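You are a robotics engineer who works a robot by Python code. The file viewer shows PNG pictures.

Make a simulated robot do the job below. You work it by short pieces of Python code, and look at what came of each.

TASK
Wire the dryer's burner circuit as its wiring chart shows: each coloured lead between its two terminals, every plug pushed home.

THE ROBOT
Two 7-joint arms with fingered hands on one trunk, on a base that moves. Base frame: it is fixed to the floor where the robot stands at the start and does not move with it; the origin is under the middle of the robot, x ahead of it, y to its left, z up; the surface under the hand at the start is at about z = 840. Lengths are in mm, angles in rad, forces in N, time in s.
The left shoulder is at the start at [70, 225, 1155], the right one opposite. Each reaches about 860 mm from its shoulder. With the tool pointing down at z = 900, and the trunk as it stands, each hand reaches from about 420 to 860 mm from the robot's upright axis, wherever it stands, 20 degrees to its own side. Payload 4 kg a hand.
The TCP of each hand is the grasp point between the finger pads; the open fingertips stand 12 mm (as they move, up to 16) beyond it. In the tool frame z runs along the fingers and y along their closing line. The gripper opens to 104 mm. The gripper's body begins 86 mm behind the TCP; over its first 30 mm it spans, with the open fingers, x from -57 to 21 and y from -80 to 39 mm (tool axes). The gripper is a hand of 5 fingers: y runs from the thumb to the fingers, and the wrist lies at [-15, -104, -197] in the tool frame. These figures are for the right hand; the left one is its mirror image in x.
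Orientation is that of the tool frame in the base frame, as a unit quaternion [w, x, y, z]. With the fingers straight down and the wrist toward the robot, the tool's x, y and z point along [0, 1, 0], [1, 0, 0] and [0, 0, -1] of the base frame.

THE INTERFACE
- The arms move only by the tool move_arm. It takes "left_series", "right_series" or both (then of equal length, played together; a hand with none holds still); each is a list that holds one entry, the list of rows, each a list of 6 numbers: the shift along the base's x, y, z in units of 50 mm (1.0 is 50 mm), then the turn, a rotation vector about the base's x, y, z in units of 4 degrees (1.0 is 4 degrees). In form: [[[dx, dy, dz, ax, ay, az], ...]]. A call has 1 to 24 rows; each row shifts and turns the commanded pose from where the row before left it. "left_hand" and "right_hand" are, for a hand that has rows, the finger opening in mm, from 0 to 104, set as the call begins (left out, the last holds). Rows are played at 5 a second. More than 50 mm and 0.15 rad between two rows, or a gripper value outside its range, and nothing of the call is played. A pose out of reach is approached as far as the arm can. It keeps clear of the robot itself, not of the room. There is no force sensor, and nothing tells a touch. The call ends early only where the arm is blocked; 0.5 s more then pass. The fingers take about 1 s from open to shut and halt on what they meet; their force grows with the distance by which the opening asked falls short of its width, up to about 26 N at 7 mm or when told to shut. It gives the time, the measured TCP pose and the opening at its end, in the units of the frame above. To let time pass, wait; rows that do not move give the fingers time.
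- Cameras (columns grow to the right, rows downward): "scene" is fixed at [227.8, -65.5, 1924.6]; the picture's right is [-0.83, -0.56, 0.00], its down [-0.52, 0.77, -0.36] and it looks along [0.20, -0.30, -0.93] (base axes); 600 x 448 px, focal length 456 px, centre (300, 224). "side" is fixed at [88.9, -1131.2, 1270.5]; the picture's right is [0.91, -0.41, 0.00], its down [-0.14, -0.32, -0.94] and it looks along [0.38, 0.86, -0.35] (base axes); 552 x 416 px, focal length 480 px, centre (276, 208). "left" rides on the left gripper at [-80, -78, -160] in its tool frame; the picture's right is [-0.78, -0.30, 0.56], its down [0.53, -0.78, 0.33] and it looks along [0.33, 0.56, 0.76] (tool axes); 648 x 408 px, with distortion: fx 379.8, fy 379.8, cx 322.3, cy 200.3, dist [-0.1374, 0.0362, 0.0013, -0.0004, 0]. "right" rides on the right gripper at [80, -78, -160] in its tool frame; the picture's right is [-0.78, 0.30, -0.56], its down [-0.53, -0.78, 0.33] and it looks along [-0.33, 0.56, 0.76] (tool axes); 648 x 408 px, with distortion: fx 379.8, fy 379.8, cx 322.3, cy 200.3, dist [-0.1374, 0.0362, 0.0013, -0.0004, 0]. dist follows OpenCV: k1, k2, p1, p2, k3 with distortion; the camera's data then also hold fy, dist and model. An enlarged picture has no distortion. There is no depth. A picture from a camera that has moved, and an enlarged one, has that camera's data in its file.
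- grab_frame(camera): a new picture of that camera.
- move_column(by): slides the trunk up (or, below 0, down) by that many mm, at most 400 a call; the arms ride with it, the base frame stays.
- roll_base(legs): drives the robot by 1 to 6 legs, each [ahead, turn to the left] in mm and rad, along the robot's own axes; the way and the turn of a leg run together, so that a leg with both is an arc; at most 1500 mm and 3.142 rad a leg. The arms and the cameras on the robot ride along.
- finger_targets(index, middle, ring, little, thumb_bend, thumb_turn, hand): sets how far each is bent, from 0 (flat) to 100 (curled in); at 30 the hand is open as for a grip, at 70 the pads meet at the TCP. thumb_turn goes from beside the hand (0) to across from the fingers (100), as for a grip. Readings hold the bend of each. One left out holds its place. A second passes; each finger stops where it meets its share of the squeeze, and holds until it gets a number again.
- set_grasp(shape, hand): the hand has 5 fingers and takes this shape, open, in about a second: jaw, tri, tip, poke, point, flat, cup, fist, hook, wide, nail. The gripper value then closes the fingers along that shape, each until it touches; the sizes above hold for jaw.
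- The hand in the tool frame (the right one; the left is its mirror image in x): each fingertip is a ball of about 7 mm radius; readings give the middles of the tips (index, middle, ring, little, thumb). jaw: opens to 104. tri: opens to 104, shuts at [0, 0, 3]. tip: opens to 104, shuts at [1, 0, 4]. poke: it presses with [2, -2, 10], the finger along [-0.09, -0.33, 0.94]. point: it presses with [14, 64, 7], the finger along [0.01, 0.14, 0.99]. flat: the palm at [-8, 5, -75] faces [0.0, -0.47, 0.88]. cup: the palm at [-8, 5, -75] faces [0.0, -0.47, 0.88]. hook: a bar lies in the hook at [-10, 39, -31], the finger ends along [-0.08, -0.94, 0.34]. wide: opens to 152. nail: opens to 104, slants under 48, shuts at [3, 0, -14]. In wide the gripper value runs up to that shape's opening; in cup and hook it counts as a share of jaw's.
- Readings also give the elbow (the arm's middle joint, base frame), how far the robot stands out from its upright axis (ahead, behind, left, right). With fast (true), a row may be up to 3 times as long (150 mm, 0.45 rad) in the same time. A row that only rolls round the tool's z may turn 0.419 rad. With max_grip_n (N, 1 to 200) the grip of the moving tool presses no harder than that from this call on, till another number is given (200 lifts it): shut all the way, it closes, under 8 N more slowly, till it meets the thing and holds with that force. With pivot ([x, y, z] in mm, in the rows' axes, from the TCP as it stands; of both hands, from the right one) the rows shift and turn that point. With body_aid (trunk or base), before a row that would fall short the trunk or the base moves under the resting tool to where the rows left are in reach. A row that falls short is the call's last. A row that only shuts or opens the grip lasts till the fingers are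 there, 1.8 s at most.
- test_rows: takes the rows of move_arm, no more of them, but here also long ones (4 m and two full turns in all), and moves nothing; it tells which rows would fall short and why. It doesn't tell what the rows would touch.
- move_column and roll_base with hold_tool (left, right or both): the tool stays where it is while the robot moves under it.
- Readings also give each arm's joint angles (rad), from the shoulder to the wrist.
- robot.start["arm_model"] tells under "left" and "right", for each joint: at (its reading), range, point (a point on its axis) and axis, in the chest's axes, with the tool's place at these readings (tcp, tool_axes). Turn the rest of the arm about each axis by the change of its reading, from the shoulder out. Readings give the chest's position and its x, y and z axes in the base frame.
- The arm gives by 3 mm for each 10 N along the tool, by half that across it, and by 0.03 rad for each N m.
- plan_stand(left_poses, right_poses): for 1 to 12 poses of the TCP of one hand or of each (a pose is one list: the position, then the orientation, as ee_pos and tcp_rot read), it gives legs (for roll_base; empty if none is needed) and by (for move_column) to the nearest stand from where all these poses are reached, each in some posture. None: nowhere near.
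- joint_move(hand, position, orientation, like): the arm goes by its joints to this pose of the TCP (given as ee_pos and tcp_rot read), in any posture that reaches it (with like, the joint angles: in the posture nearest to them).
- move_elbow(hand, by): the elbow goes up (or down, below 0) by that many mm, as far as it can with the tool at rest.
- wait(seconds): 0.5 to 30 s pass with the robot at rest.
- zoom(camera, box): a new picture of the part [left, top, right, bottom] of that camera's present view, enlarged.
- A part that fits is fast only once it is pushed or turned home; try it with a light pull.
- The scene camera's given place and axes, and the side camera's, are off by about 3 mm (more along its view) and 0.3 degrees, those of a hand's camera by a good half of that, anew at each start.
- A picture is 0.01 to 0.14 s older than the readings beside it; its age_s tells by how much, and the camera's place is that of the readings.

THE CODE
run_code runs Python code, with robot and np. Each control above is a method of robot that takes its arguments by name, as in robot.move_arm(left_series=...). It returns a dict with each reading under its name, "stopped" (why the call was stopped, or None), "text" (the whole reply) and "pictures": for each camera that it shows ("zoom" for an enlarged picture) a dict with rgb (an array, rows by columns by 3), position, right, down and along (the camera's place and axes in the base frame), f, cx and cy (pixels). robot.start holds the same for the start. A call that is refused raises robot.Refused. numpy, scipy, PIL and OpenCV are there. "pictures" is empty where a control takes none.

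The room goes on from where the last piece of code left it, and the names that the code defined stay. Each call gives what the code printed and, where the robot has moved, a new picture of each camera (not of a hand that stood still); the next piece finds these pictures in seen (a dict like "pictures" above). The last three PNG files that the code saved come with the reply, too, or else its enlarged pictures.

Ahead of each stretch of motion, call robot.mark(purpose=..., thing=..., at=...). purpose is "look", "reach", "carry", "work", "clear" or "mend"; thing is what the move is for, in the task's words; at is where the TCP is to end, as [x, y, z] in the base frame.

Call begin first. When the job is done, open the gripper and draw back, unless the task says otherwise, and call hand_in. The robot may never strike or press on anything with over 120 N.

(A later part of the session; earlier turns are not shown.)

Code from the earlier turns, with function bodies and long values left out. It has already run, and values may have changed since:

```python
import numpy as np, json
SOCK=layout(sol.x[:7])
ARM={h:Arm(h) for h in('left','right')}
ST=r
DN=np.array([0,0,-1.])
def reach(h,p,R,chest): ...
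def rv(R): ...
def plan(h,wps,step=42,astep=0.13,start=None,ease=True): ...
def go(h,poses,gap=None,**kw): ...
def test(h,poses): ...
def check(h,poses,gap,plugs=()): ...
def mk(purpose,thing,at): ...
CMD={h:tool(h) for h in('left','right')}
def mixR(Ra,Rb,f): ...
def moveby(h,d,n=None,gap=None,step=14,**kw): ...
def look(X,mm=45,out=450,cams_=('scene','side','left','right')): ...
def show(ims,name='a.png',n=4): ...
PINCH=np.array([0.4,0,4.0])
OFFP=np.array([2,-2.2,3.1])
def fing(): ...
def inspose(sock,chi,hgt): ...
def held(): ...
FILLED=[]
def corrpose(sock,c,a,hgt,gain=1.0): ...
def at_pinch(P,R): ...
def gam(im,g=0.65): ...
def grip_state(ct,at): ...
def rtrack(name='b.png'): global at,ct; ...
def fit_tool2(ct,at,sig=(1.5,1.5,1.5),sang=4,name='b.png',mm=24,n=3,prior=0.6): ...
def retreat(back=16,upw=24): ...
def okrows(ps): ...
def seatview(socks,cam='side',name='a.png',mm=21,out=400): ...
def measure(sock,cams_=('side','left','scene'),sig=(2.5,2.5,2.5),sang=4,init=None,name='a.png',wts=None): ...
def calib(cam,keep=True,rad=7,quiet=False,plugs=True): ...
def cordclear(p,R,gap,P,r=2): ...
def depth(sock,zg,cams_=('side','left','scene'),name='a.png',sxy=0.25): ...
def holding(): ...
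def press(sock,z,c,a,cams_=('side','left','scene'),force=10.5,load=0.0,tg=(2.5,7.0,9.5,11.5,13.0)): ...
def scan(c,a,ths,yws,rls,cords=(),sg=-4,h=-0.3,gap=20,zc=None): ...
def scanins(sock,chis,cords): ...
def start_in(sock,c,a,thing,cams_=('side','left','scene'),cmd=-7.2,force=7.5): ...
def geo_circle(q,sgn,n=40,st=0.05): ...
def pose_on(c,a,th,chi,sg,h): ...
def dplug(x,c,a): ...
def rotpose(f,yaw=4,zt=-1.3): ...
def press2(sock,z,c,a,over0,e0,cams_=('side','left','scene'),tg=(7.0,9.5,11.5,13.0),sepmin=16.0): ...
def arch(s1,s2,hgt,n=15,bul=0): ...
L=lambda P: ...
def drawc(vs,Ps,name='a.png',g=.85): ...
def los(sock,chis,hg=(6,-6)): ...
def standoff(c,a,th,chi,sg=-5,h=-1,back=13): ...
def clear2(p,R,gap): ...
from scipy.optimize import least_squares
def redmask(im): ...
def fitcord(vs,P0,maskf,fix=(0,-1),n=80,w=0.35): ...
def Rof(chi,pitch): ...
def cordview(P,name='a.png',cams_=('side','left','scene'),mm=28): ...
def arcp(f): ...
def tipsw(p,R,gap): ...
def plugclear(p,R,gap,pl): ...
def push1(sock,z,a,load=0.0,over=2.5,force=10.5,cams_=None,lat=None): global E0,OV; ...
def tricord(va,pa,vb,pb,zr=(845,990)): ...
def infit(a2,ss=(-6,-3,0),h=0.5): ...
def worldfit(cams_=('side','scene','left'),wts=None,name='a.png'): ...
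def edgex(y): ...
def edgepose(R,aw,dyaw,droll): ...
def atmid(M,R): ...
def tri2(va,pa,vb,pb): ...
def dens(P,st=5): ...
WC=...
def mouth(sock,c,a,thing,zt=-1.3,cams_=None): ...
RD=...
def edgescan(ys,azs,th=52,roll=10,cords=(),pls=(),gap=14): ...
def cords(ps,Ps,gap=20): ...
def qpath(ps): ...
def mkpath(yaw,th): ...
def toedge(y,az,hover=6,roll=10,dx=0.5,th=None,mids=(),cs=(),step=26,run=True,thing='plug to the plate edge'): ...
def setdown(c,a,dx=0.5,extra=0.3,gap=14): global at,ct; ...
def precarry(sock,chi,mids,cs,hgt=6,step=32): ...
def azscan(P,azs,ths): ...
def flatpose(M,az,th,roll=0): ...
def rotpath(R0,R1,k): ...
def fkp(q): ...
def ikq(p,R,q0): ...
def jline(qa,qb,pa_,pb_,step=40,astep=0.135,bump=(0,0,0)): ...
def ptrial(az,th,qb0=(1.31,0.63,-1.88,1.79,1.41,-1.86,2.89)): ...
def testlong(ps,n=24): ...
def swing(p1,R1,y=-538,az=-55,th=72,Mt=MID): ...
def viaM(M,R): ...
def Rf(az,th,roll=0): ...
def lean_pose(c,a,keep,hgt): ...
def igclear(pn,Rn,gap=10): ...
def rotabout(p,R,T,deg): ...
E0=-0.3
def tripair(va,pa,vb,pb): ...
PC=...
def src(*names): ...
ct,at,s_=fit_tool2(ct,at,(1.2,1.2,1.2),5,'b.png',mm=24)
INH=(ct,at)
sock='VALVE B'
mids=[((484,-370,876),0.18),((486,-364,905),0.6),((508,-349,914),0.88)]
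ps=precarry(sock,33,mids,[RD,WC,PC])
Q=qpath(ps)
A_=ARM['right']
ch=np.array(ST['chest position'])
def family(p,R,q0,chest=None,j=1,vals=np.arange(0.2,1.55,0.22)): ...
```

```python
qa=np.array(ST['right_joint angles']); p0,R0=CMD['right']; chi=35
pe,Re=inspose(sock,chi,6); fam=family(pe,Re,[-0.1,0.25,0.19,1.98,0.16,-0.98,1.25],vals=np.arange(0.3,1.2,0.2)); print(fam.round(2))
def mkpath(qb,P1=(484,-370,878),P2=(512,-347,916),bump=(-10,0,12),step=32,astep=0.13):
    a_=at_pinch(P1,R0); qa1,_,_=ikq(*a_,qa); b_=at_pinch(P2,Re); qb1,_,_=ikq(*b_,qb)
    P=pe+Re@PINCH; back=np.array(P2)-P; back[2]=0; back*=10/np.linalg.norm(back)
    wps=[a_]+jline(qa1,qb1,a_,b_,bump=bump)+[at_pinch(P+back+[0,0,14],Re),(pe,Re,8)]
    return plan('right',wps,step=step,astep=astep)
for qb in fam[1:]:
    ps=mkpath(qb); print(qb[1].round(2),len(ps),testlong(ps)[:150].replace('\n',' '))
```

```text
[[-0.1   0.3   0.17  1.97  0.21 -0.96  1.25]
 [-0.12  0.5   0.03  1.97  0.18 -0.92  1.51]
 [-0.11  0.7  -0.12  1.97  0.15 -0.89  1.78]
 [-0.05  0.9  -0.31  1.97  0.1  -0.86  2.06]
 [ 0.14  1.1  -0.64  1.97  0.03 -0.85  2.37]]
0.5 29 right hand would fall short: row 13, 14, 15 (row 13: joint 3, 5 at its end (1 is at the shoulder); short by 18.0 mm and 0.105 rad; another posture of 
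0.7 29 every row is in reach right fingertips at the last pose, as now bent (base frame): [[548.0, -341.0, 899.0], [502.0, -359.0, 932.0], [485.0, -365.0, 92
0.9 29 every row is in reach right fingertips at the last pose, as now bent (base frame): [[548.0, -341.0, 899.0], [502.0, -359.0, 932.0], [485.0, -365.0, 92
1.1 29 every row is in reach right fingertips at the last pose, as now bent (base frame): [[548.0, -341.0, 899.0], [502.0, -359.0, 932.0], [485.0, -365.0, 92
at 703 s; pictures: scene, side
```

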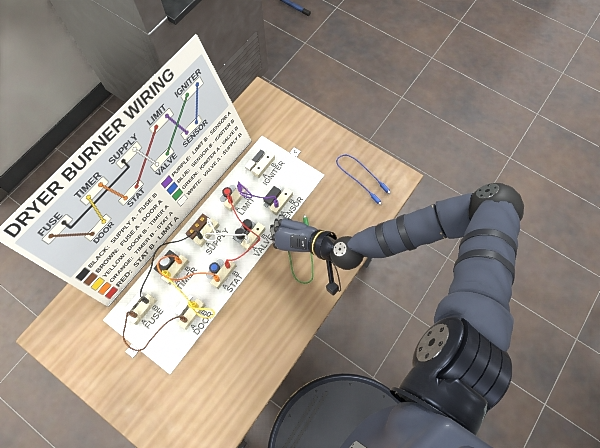

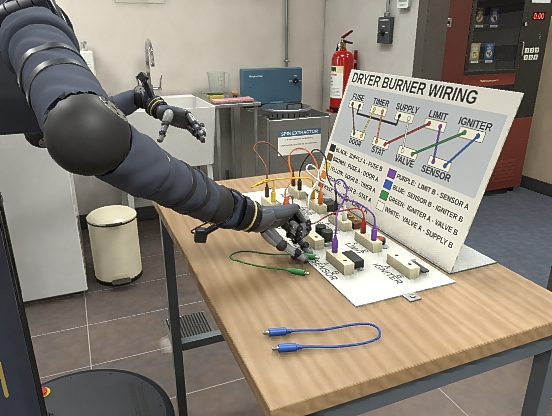

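```python
for qb in fam[2:]:
    ps=mkpath(qb,astep=0.145,step=40); ext=plan('right',[inspose(sock,70,6)],start=ps[-1],astep=0.3,ease=False)
    sub=ps[:-6]+[ps[-1]]
    print(qb[1].round(2),len(ps),test('right',(sub+ext)[-24:])[:110].replace('\n',' ') if len(sub+ext)<=24 else testlong(ps+ext)[:110].replace('\n',' '))
    print(check('right',ps,12,FILLED),cords(ps,[RD,WC,PC],10))
ps=mkpath(fam[3],astep=0.145,step=40); print(test('right',ps[:24])); print(qpath(ps)[::2].round(2))
```

```text
0.7 26 every row is in reach right fingertips at the last pose, as now bent (base frame): [[551.0, -335.0, 899.0], [5
(26, 0.28, {'table': (30.1, 4, 0), 'chart': (165.1, 1, 25), 'blocks': (19.8, 1, 0), 'plugs': (11.6, 11, 25)}) [(3.9, 25), (23.2, 25), (-0.3, 22)]
0.9 26 every row is in reach right fingertips at the last pose, as now bent (base frame): [[551.0, -335.0, 899.0], [5
(26, 0.28, {'table': (30.1, 4, 0), 'chart': (165.1, 1, 25), 'blocks': (19.8, 1, 0), 'plugs': (11.6, 11, 25)}) [(3.9, 25), (23.2, 25), (-0.3, 22)]
1.1 26 every row is in reach right fingertips at the last pose, as now bent (base frame): [[551.0, -335.0, 899.0], [5
(26, 0.15, {'table': (30.1, 4, 0), 'chart': (165.1, 1, 25), 'blocks': (19.8, 1, 0), 'plugs': (11.6, 11, 25)}) [(3.9, 25), (23.2, 25), (-0.3, 22)]
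every row is in reach
right fingertips at the last pose, as now bent (base frame): [[543.0, -343.0, 906.0], [498.0, -361.0, 939.0], [481.0, -368.0, 932.0], [471.0, -374.0, 927.0], [529.0, -326.0, 906.0]]
[[ 0.35  1.31 -1.14  2.01  2.58  0.65 -2.14]
 [ 0.26  1.4  -1.07  1.98  2.17  0.48 -1.56]
 [ 0.19  1.43 -1.01  1.85  1.42  0.44 -0.62]
 [ 0.3   1.41 -1.09  1.69  0.84  0.56  0.17]
 [ 0.44  1.37 -1.18  1.54  0.48  0.69  0.76]
 [ 0.58  1.35 -1.26  1.48  0.26  0.71  1.24]
 [ 0.66  1.39 -1.31  1.55  0.17  0.53  1.59]
 [ 0.71  1.43 -1.35  1.68  0.17  0.29  1.82]
 [ 0.51  1.44 -1.14  1.81  0.41 -0.    1.78]
 [-0.07  1.34 -0.47  1.93  0.3  -0.33  1.98]
 [-0.19  1.16 -0.28  2.03  0.19 -0.66  2.1 ]
 [-0.09  0.93 -0.27  2.02  0.12 -0.88  2.06]
 [-0.08  0.86 -0.25  1.98  0.11 -0.87  1.99]]
at 703 s; pictures: scene, side
```

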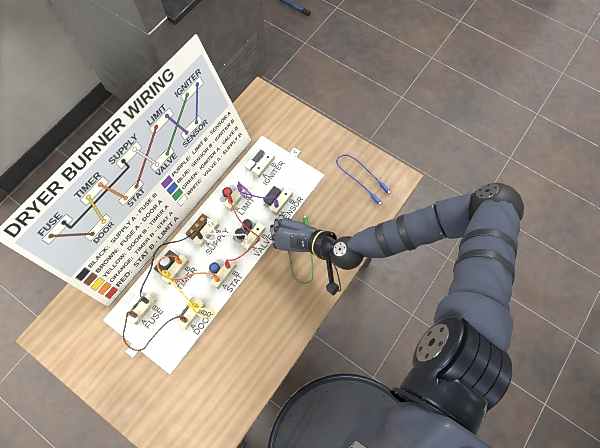

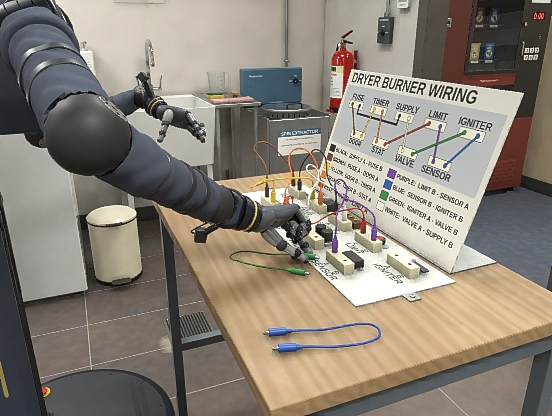

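```python
def desc(ps,k=2):
    for p,R in ps[::k]:
        a=R@INH[1]; z=R[:,2]; y=R[:,1]
        print(np.round(p+R@PINCH),'pin az/el',round(np.degrees(np.arctan2(a[1],a[0]))),round(np.degrees(np.arcsin(a[2]))),'z az/el',round(np.degrees(np.arctan2(z[1],z[0]))),round(np.degrees(np.arcsin(z[2]))),'y',y.round(2))
ps=mkpath(fam[3],astep=0.145,step=40); desc(ps)
print(sum(np.linalg.norm(rv(b[1]@a[1].T)) for a,b in zip(ps,ps[1:])), np.linalg.norm(rv(Re@R0.T)))
```

```text
[ 488. -371.  868.] pin az/el -45 1 z az/el -37 -45 y [0.73 0.66 0.19]
[ 484. -368.  883.] pin az/el -40 -5 z az/el -20 -49 y [0.67 0.64 0.37]
[ 484. -366.  889.] pin az/el -33 -14 z az/el 3 -50 y [0.61 0.58 0.54]
[ 484. -364.  896.] pin az/el -23 -23 z az/el 26 -49 y [0.58 0.5  0.64]
[ 485. -361.  903.] pin az/el -13 -35 z az/el 49 -48 y [0.63 0.42 0.65]
[ 488. -358.  909.] pin az/el -7 -49 z az/el 67 -48 y [0.76 0.34 0.55]
[ 493. -355.  913.] pin az/el -12 -62 z az/el 75 -49 y [0.91 0.2  0.37]
[ 497. -353.  915.] pin az/el -24 -73 z az/el 75 -49 y [ 0.98 -0.01  0.22]
[ 502. -351.  916.] pin az/el -43 -80 z az/el 69 -48 y [ 0.96 -0.26  0.09]
[ 506. -349.  916.] pin az/el -65 -85 z az/el 59 -46 y [ 0.86 -0.51  0.02]
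[ 510. -348.  916.] pin az/el -83 -88 z az/el 46 -44 y [ 0.7  -0.72 -0.04]
code474:4: RuntimeWarning: invalid value encountered in arcsin
  print(np.round(p+R@PINCH),'pin az/el',round(np.degrees(np.arctan2(a[1],a[0]))),round(np.degrees(np.arcsin(a[2]))),'z az/el',round(np.degrees(np.arctan2(z[1],z[0]))),round(np.degrees(np.arcsin(z[2]))),'y',y.round(2))
Traceback (most recent call last):
  File "code474", line 5, in <module>
    ps=mkpath(fam[3],astep=0.145,step=40); desc(ps)
                                           ~~~~^^^^
  File "code474", line 4, in desc
    print(np.round(p+R@PINCH),'pin az/el',round(np.degrees(np.arctan2(a[1],a[0]))),round(np.degrees(np.arcsin(a[2]))),'z az/el',round(np.degrees(np.arctan2(z[1],z[0]))),round(np.degrees(np.arcsin(z[2]))),'y',y.round(2))
                                                                                   ~~~~~^^^^^^^^^^^^^^^^^^^^^^^^^^^^^
ValueError: cannot convert float NaN to integer
at 703 s; pictures: none, as the robot has not moved
```

```python
def mkpath2(qb,P1=(484,-370,878),P2=(514,-346,915),bump=(-10,0,12),hgt=7,step=42,astep=0.138):
    pe,Re=inspose(sock,chi,hgt); a_=at_pinch(P1,R0); qa1,_,_=ikq(*a_,qa); b_=at_pinch(P2,Re); qb1,_,_=ikq(*b_,qb)
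    P=pe+Re@PINCH; back=np.array(P2)-P; back[2]=0; back*=7/np.linalg.norm(back)
    wps=[a_+(24,)]+jline(qa1,qb1,a_,b_,bump=bump)+[at_pinch(P+back+[0,0,10],Re)+(20,),(pe,Re,10)]
    return plan('right',wps,step=step,astep=astep)
ps=mkpath2(fam[3]); print(len(ps),max(np.linalg.norm(rv(b[1]@a[1].T)) for a,b in zip(ps,ps[1:])))
print(check('right',ps,12,FILLED),cords(ps,[RD,WC,PC],10)); print(testlong(ps)[:60]); print(test('right',ps[:24])[:60])
```

```text
27 0.13325082485075404
(27, 0.29, {'table': (23.0, 4, 0), 'chart': (165.4, 1, 26), 'blocks': (14.8, 1, 0), 'plugs': (11.9, 11, 26)}) [(4.6, 26), (23.0, 26), (-1.0, 24)]
every row is in reach
right fingertips at the last pose, as 
every row is in reach
right fingertips at the last pose, as
at 703 s; pictures: scene, side
```

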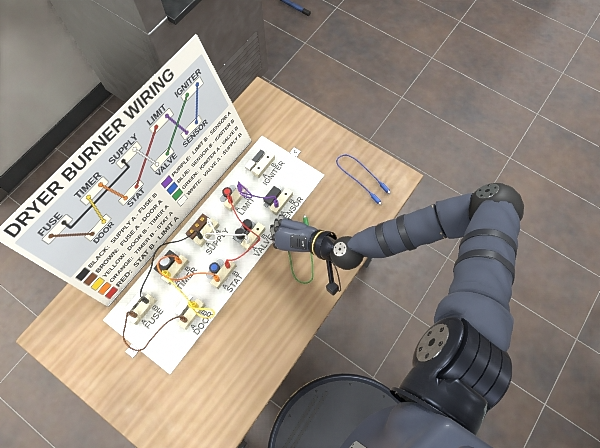

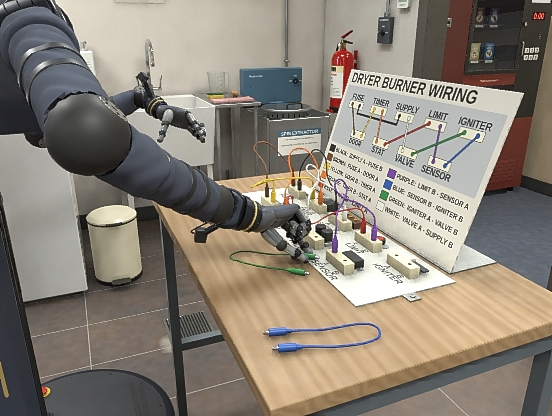

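```python
mk('carry','green lead, first plug to VALVE B',ps[-1][0]); go('right',ps[:23]); fing(); print(np.round(ST['right_joint angles'],2))
ct,at,s_=fit_tool2(ct,at,(1.2,1.2,1.2),5,'b.png',mm=24); print(grip_state(ct,at),round(s_,2))
vs=look(CMD['right'][0],75,480,('side','scene','left','right')); show([gam(v['rgb'],.8) for v in vs],'a.png')
```

```text
t=708.3 right at [ 511.8 -348.8  916.3] err [ 1.19 -0.33 -1.19] rot [ 0.33 -0.03 -0.07] gap 6.4 chest z 1263.2 elbow [81.4, -531.8, 1140.7] stopped None
  tips [0.9, 10.1, 4.0] [-0.7, -12.7, 2.8] gap 6.4 pinchCMD [ 512.99 -346.38  915.01]
[-0.05  1.22 -0.48  2.05  0.06 -0.74  2.36]
{'s': -4.5, 'h': 0.0, 'lat': 0.4, 'sep': 22.9, 'th': 46.8, 'skew': 5.0} 0.29
at 709 s; pictures: scene, right, side, b.png, a.png
```

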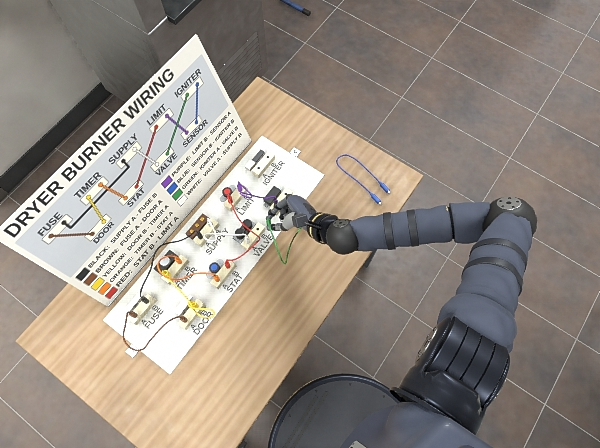

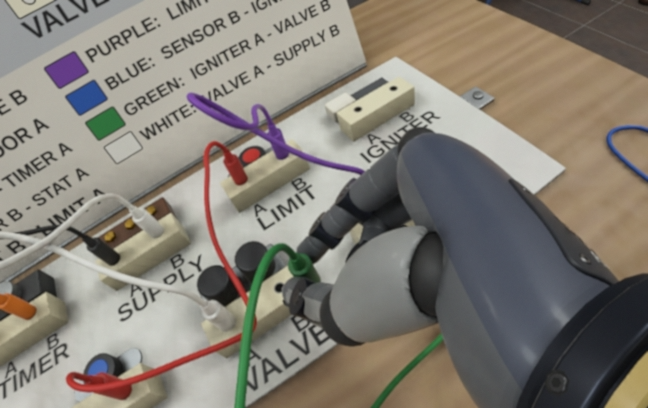

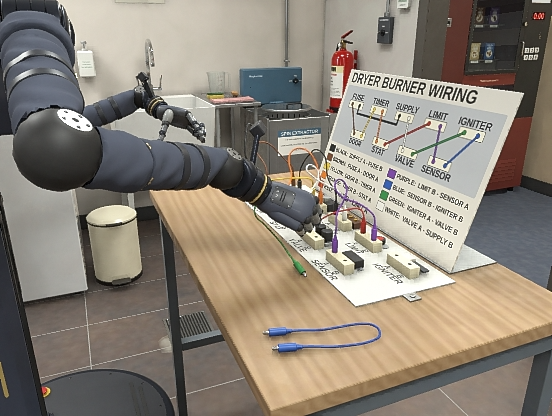

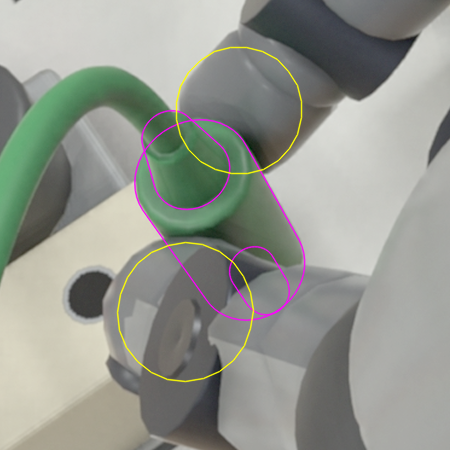

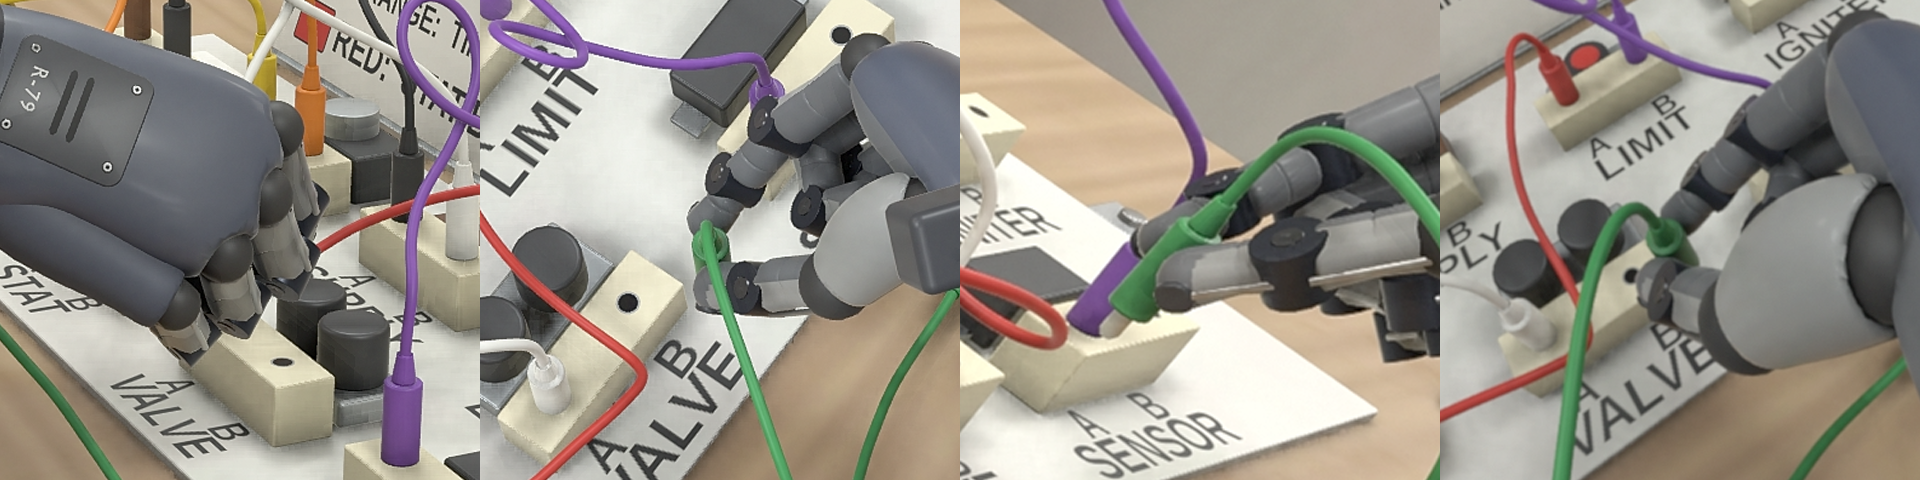

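```python
INH=(ct,at); pe,Re=inspose(sock,36,6); P=pe+Re@PINCH
ps=plan('right',[at_pinch(P+[-5,-4,9],Re)+(16,),(pe,Re,8)],step=16,ease=False); print(len(ps),check('right',ps,10,FILLED),cords(ps,[RD,PC],9))
if okrows(ps):
    go('right',ps); fing(); calib('left'); c,a=measure(sock,('left','scene','side'))
```

```text
4 (4, 0.49, {'table': (48.7, 14, 3), 'chart': (164.5, 1, 3), 'blocks': (27.8, 14, 3), 'plugs': (10.4, 11, 3)}) [(4.4, 3), (-2.0, 1)]
t=709.9 right at [ 537.3 -334.1  902.1] err [-1.32 -0.09  0.91] rot [ 0.41 -0.08  0.17] gap 6.4 chest z 1263.2 elbow [101.3, -511.3, 1098.2] stopped None
  tips [0.9, 10.1, 4.0] [-0.7, -12.7, 2.8] gap 6.4 pinchCMD [ 541.07 -331.97  898.75]
calib left [ 0.59 -0.12 -0.21 -0.02 -0.   -0.04] {'IGNITER A': 0.0, 'IGNITER B': 0.1, 'SENSOR B': 0.2, 'FUSE A*': 0.2, 'DOOR A*': 0.1, 'SUPPLY A*': 0.2, 'FUSE B*': 0.3, 'DOOR B*': 1.1, 'TIMER A*': 0.9, 'STAT A*': 0.3, 'TIMER B*': 0.5}
tip-socket [2.22 0.32 7.46] lean deg (tip toward x,y) [2.29 1.45] score 0.16
at 713 s; pictures: scene, right, side, a.png
```

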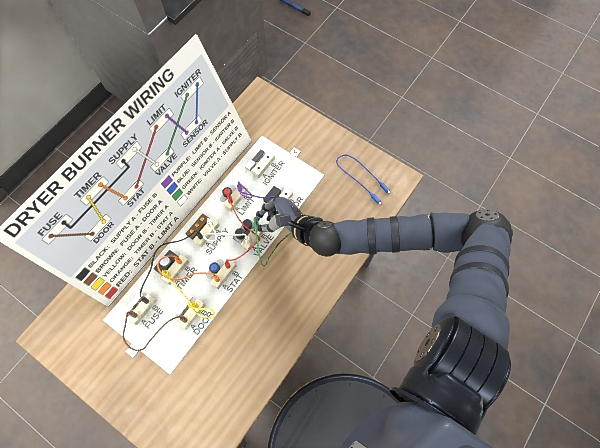

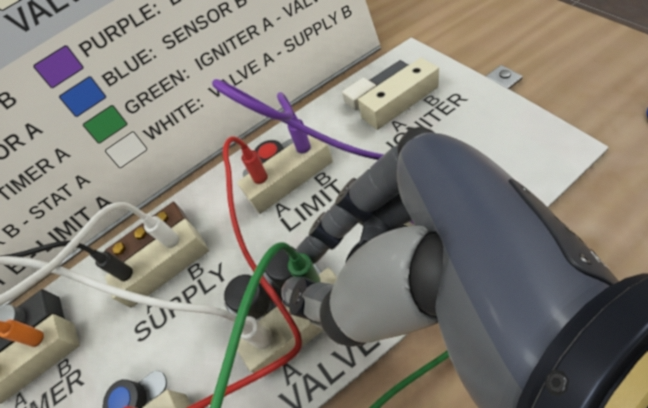

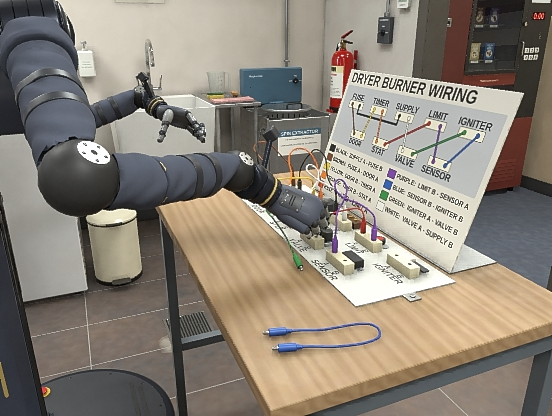

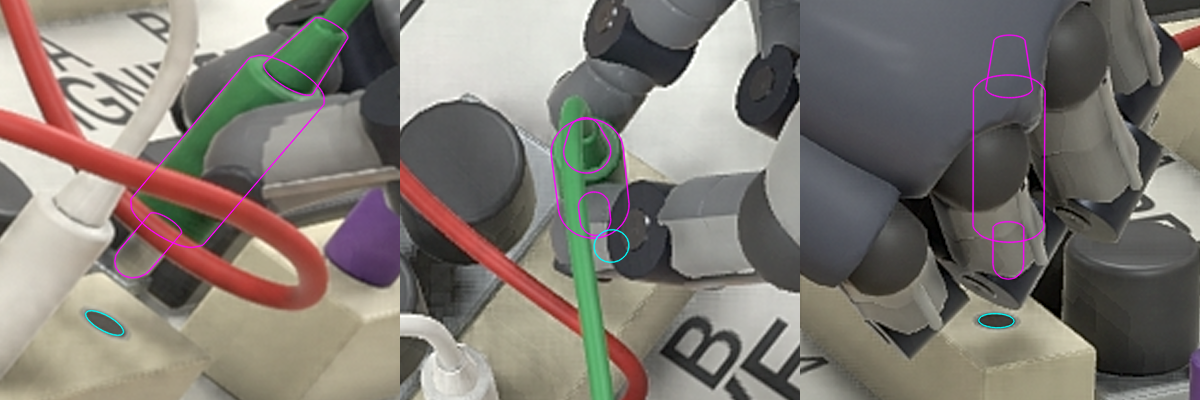

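```python
c,a=measure(sock,('left','scene','right'),init=(c,a)); print(held())
c2,a2=measure(sock,('left','scene'),init=(c,a),name='b.png')
```

```text
tip-socket [ 2.24 -0.04  7.35] lean deg (tip toward x,y) [1.9  1.47] score 0.21
(array([ 537.87, -329.18,  891.44]), array([ 0.,  0., -1.]))
tip-socket [ 2.31 -0.16  7.27] lean deg (tip toward x,y) [2.07 1.26] score 0.21
at 713 s; pictures: a.png, b.png
```

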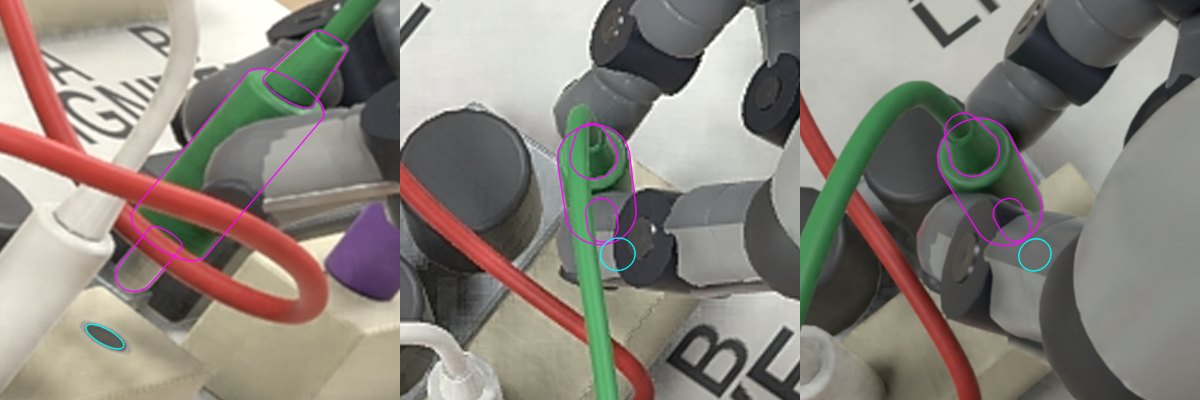

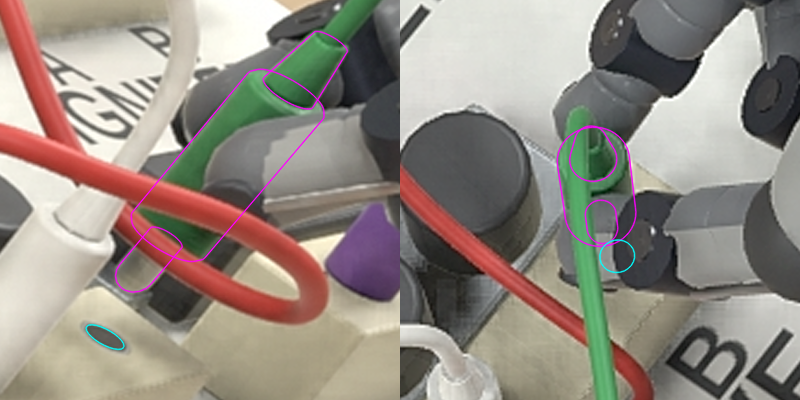

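```python
CS=('left','scene','right')
pc,Rc=corrpose(sock,c,a,2.2,0.8); p,R=CMD['right']
# corrpose assumes the commanded pose holds the measured tip
mk('work','green lead into VALVE B',pc-[0,0,11.7]); go('right',[((p+pc)/2+(pc-p)*[.3,.3,0],mixR(R,Rc,.7)),(pc,Rc)]); fing()
c,a=measure(sock,CS,init=(SOCK[sock]+[0,0,24.5],DN),sig=(1.5,1.5,1.5),sang=2)
```

```text
t=714.1 right at [ 536.9 -332.9  896.1] err [-0.21  0.51 -0.07] rot [ 0.46 -0.13  0.23] gap 6.4 chest z 1263.2 elbow [102.4, -507.1, 1099.1] stopped None
  tips [0.9, 10.1, 4.0] [-0.7, -12.7, 2.8] gap 6.4 pinchCMD [ 539.5  -331.41  893.63]
tip-socket [ 0.78 -0.47  1.26] lean deg (tip toward x,y) [0.01 0.57] score 0.2
at 715 s; pictures: scene, right, side, a.png
```

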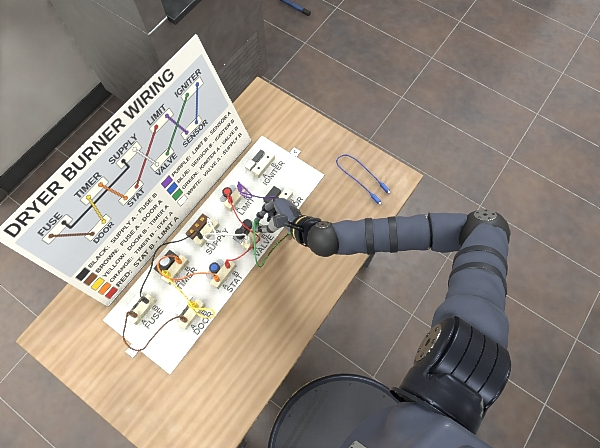

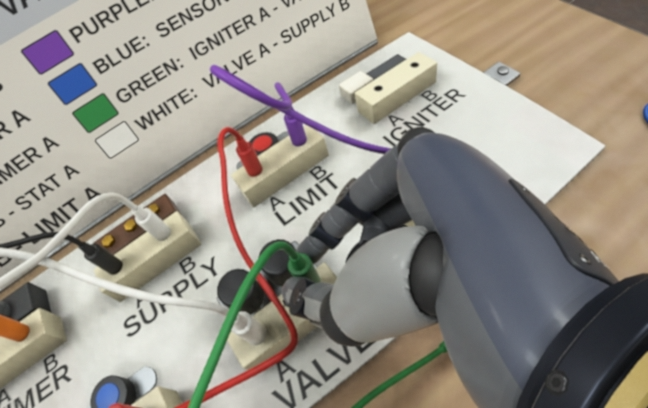

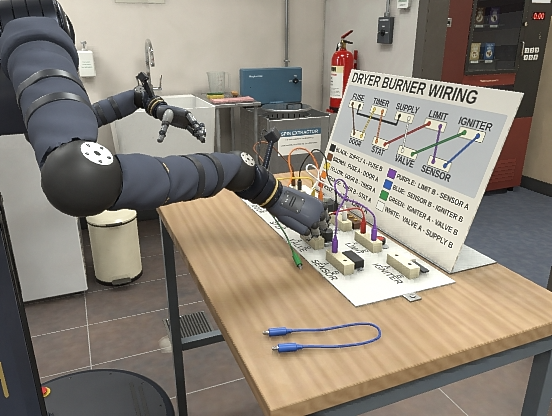

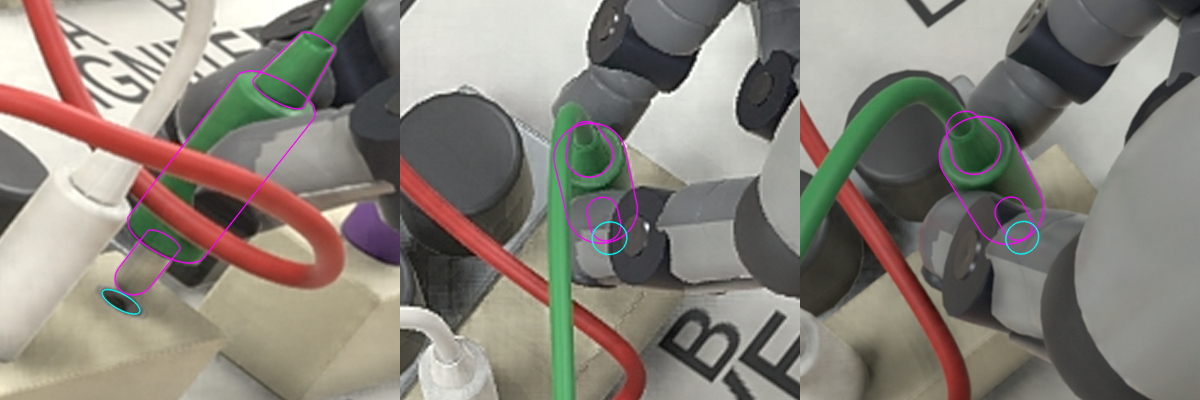

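```python
tip=c+a*22.3-SOCK[sock]; p,R=CMD['right']; d=np.r_[-tip[:2]*0.85,0]
go('right',[(p+d+[0,0,-0.4],R),(p+d+[0,0,-1.4-tip[2]],R)]); fing()
z,c,a=depth(sock,-1.4,CS,sxy=0.8); rtrack(); print(grip_state(ct,at))
```

```text
t=715.7 right at [ 537.4 -332.5  894.4] err [0.95 0.51 0.89] rot [ 0.46 -0.13  0.23] gap 6.5 chest z 1263.2 elbow [104.1, -509.2, 1094.1] stopped None
  tips [0.9, 10.1, 4.0] [-0.7, -13.0, 2.3] gap 6.5 pinchCMD [ 538.84 -331.01  890.97]
depth: tip-socket [-0.38  0.82 -0.76] lean [-1.44  1.15] score 0.21
  in-hand shift [0.28 0.13 0.08] turn 1.5 th 46.9 score 0.26
{'s': -4.5, 'h': 0.4, 'lat': 0.8, 'sep': 23.2, 'th': 46.9, 'skew': 3.5}
at 716 s; pictures: scene, side, a.png, b.png
```

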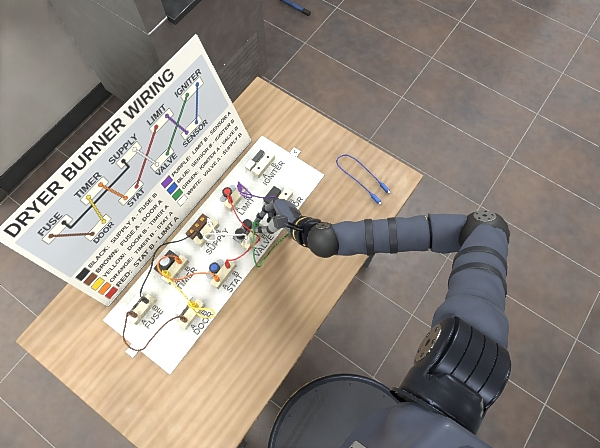

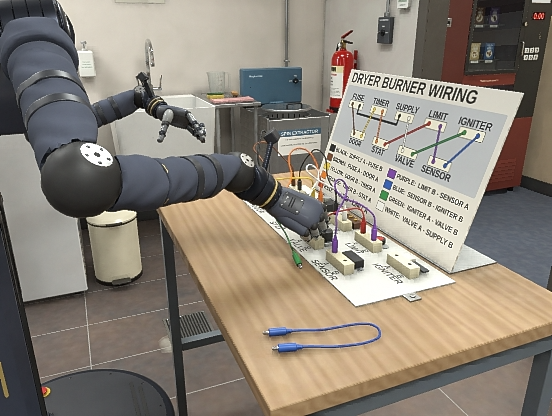

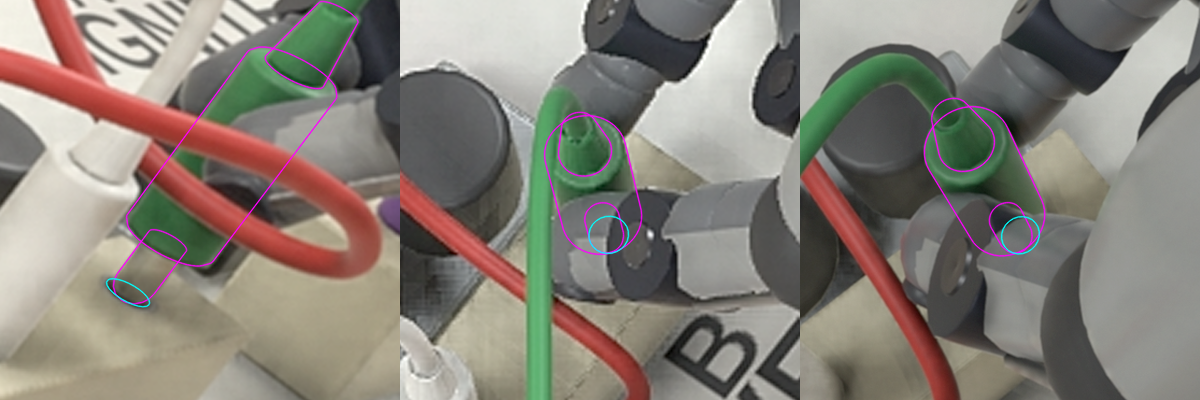

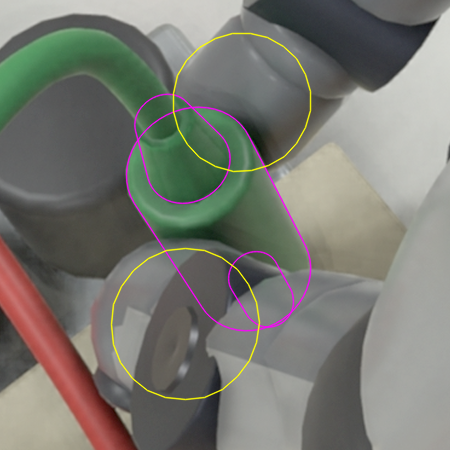

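```python
z,c,a=push1(sock,z,a,over=2.5,force=10.5,cams_=CS,lat=np.array([-0.5,0.0])); print(E0,OV)
```

```text
t=716.9 right at [ 536.1 -333.   888.1] err [0.15 0.01 5.88] rot [ 0.47 -0.5   0.17] gap 7.3 chest z 1263.7 elbow [100.0, -506.8, 1089.9] stopped None
  tips [2.2, 9.8, 3.7] [1.0, -10.7, 2.9] gap 7.3 pinchCMD [ 538.34 -331.01  879.68]
depth: tip-socket [ 0.3   0.16 -4.98] lean [-1.63  0.63] score 0.19
  in-hand shift [1.06 0.86 0.11] turn 1.3 th 47.4 score 0.24
{'s': -4.7, 'h': 0.1, 'lat': 0.5, 'sep': 20.6, 'th': 47.4, 'skew': 2.3}
0.5 2.5
at 717 s; pictures: scene, right, side, a.png, b.png
```

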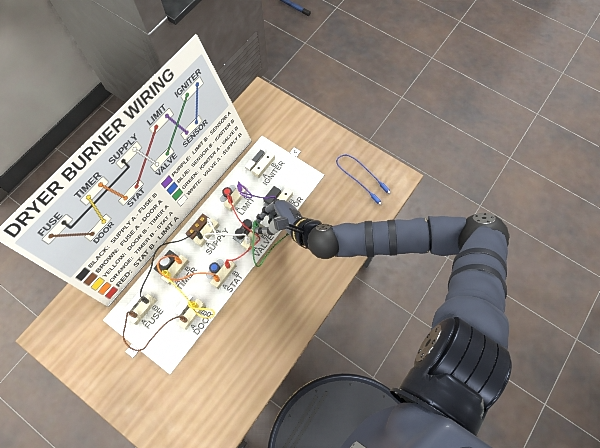

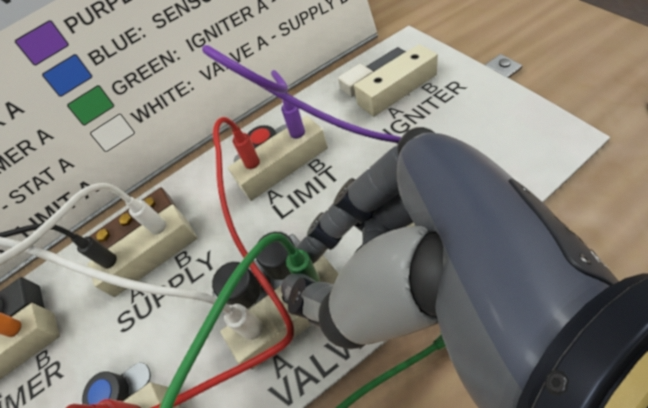

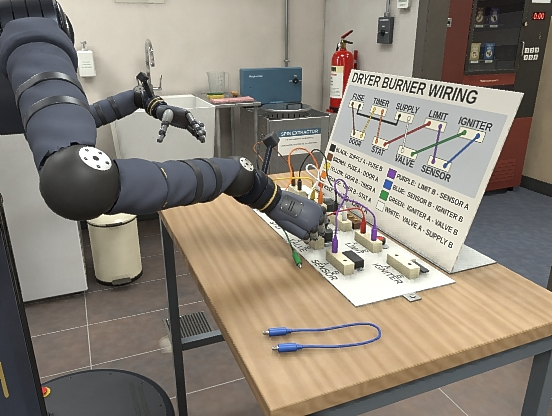

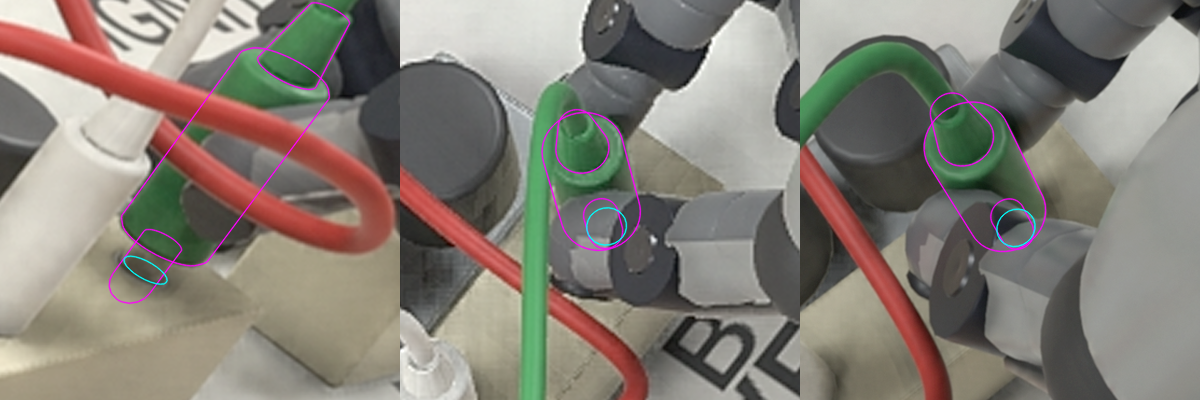

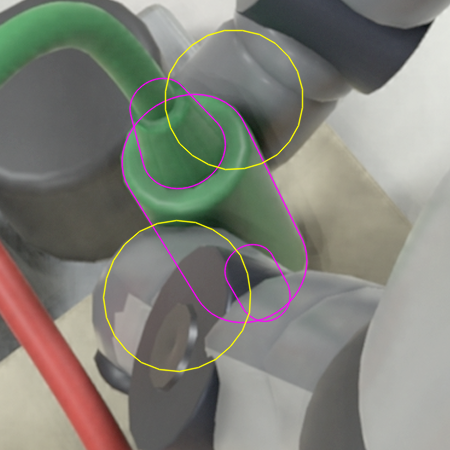

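```python
z=press2(sock,z,c,a,OV,E0,CS,tg=(6.5,9.0,11.0,12.5)); print(z, grip_state(ct,at))
```

```text
t=717.6 right at [ 537.  -333.4  881.5] err [ 1.39 -0.53  3.28] rot [ 0.6  -0.41  0.07] gap 7.0 chest z 1263.5 elbow [99.1, -504.2, 1089.3] stopped None
depth: tip-socket [ 0.1   0.16 -7.15] lean [-2.36  1.74] score 0.18
  in-hand shift [-0.22 -0.6   0.17] turn 0.4 th 47.7 score 0.17
  overtravel 6.5 sep 20.9 dx 2.6
t=718.7 right at [ 536.1 -332.1  879.8] err [0.99 0.41 4.08] rot [ 0.61 -0.45  0.1 ] gap 6.8 chest z 1263.2 elbow [99.2, -505.5, 1088.9] stopped None
depth: tip-socket [-0.21  0.18 -8.02] lean [-2.64  0.65] score 0.18
  in-hand shift [-0.2  -0.06 -0.07] turn 0.5 th 47.7 score 0.15
  overtravel 9.0 sep 20.9 dx 2.6
t=719.1 right at [ 534.9 -332.7  880. ] err [ 0.34 -0.33  6.28] rot [ 0.47 -0.5   0.17] gap 7.1 chest z 1263.2 elbow [101.8, -504.6, 1088.8] stopped None
depth: tip-socket [-0.2   0.09 -9.48] lean [-2.09  0.52] score 0.18
  in-hand shift [ 0.32  0.43 -0.05] turn 1.4 th 48.8 score 0.15
  overtravel 11.0 sep 20.9 dx 2.6
t=720.3 right at [ 534.6 -333.1  881.8] err [ 0.04 -0.73 -1.34] rot [0.6  0.08 0.05] gap 7.2 chest z 1262.9 elbow [102.1, -505.0, 1090.5] stopped None
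  tips [1.2, 10.4, 4.2] [-1.2, -10.8, 3.6] gap 7.2 pinchCMD [ 536.95 -330.38  880.6 ]
depth: tip-socket [ 0.55  0.07 -7.58] lean [2.99 1.5 ] score 0.15
after pull -7.58
-7.580307309476552 {'s': -3.0, 'h': 0.7, 'lat': -0.1, 'sep': 21.3, 'th': 48.8, 'skew': 2.4}
at 720 s; pictures: scene, right, side, b.png, a.png
```

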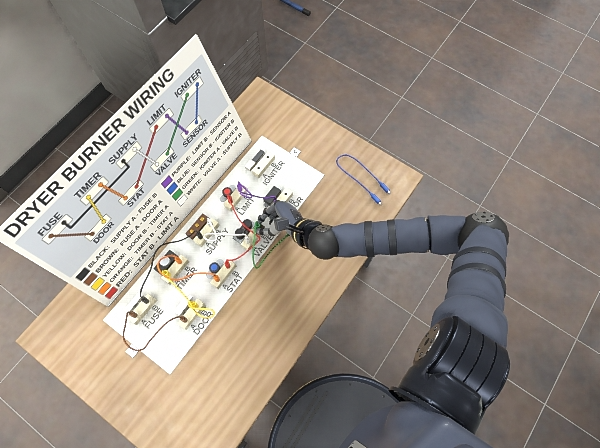

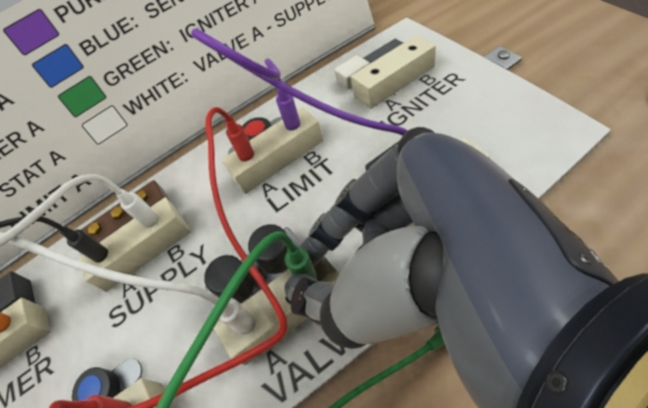

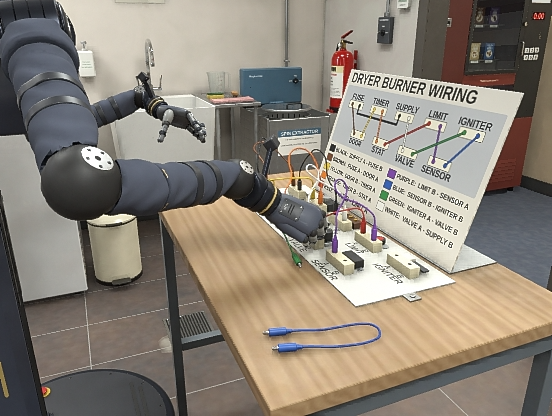

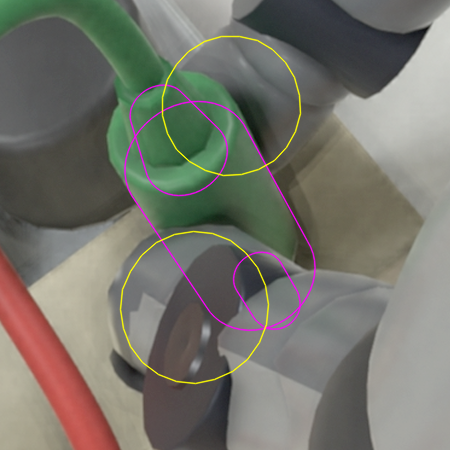

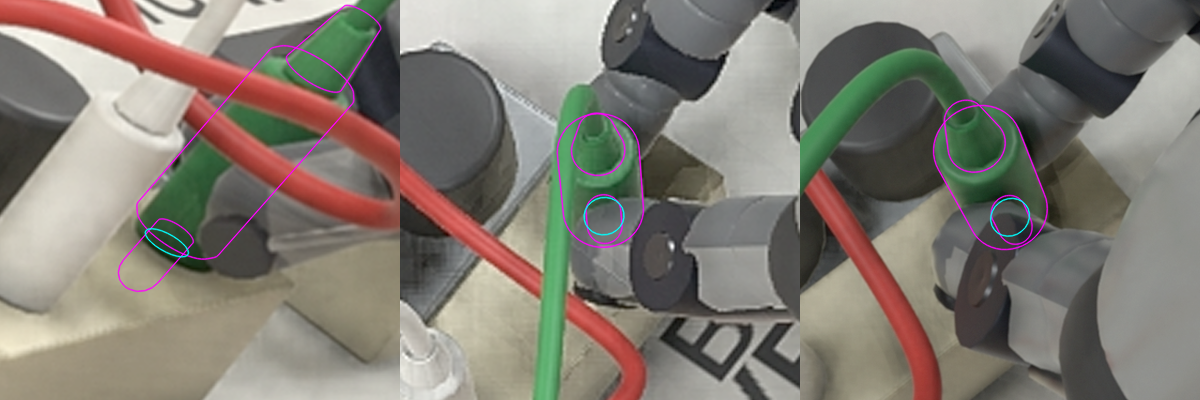

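```python
calib('left'); z,c,a=depth(sock,-9.4,('left','scene'))
ims=seatview([sock,'VALVE A'],'left',out=500)+seatview([sock],'side',out=500); show(ims,'b.png')
```

```text
calib left [0.1  0.16 0.17 0.02 0.   0.03] {'IGNITER A': 0.0, 'IGNITER B': 0.0, 'FUSE A*': 0.2, 'DOOR A*': 0.1, 'SUPPLY A*': 0.2, 'FUSE B*': 0.3, 'DOOR B*': 1.0, 'TIMER A*': 1.0, 'STAT A*': 0.3, 'TIMER B*': 0.4}
depth: tip-socket [-0.19  0.01 -9.28] lean [1.09 1.45] score 0.16
at 720 s; pictures: a.png, b.png
```

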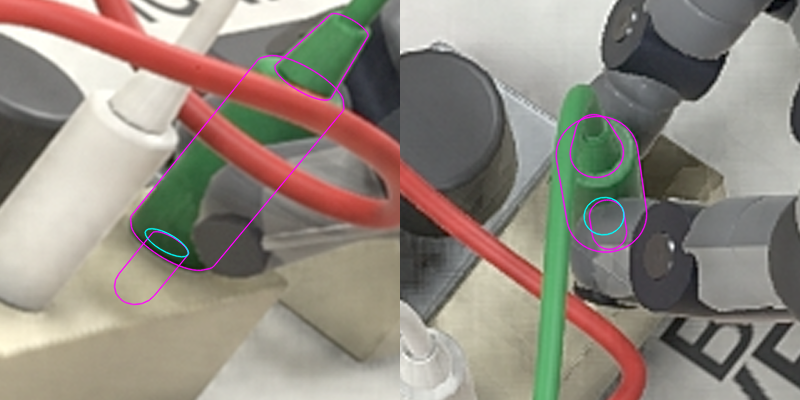

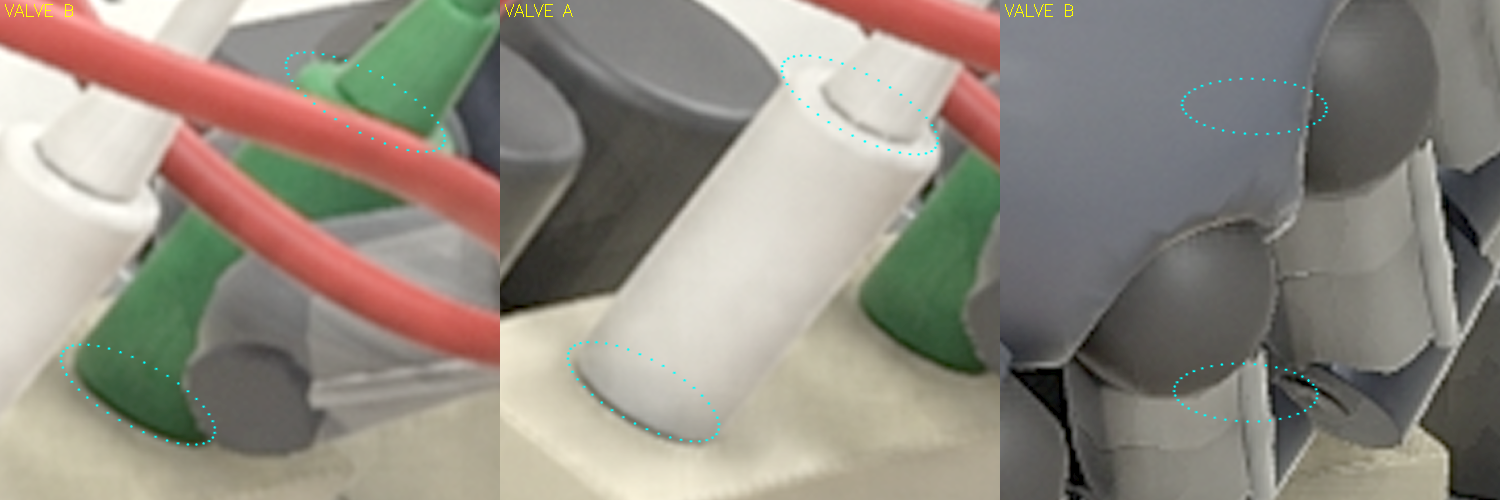

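```python
mk('clear','green lead, first plug',retreat()[0]); moveby('right',[0,0,0],1,gap=17); fing()
calib('left',quiet=True); z,c,a=depth(sock,-9.4,('left','scene'))
if z<-9.15 and sock not in FILLED: FILLED.append(sock)
vs=look([480,-360,880],120,640,('side','scene','left')); show([gam(v['rgb'],.8) for v in vs],'b.png')
```

```text
t=721.6 right at [ 533.6 -333.6  882.1] err [-0.96 -1.23 -1.04] rot [ 0.38 -0.1   0.06] gap 15.6 chest z 1262.5 elbow [101.0, -507.6, 1093.5] stopped None
  tips [0.8, 14.9, 3.8] [0.0, -16.0, 3.0] gap 15.6 pinchCMD [ 536.95 -330.38  880.6 ]
depth: tip-socket [-0.18  0.24 -9.19] lean [0.76 1.93] score 0.15
at 722 s; pictures: scene, right, side, a.png, b.png
```

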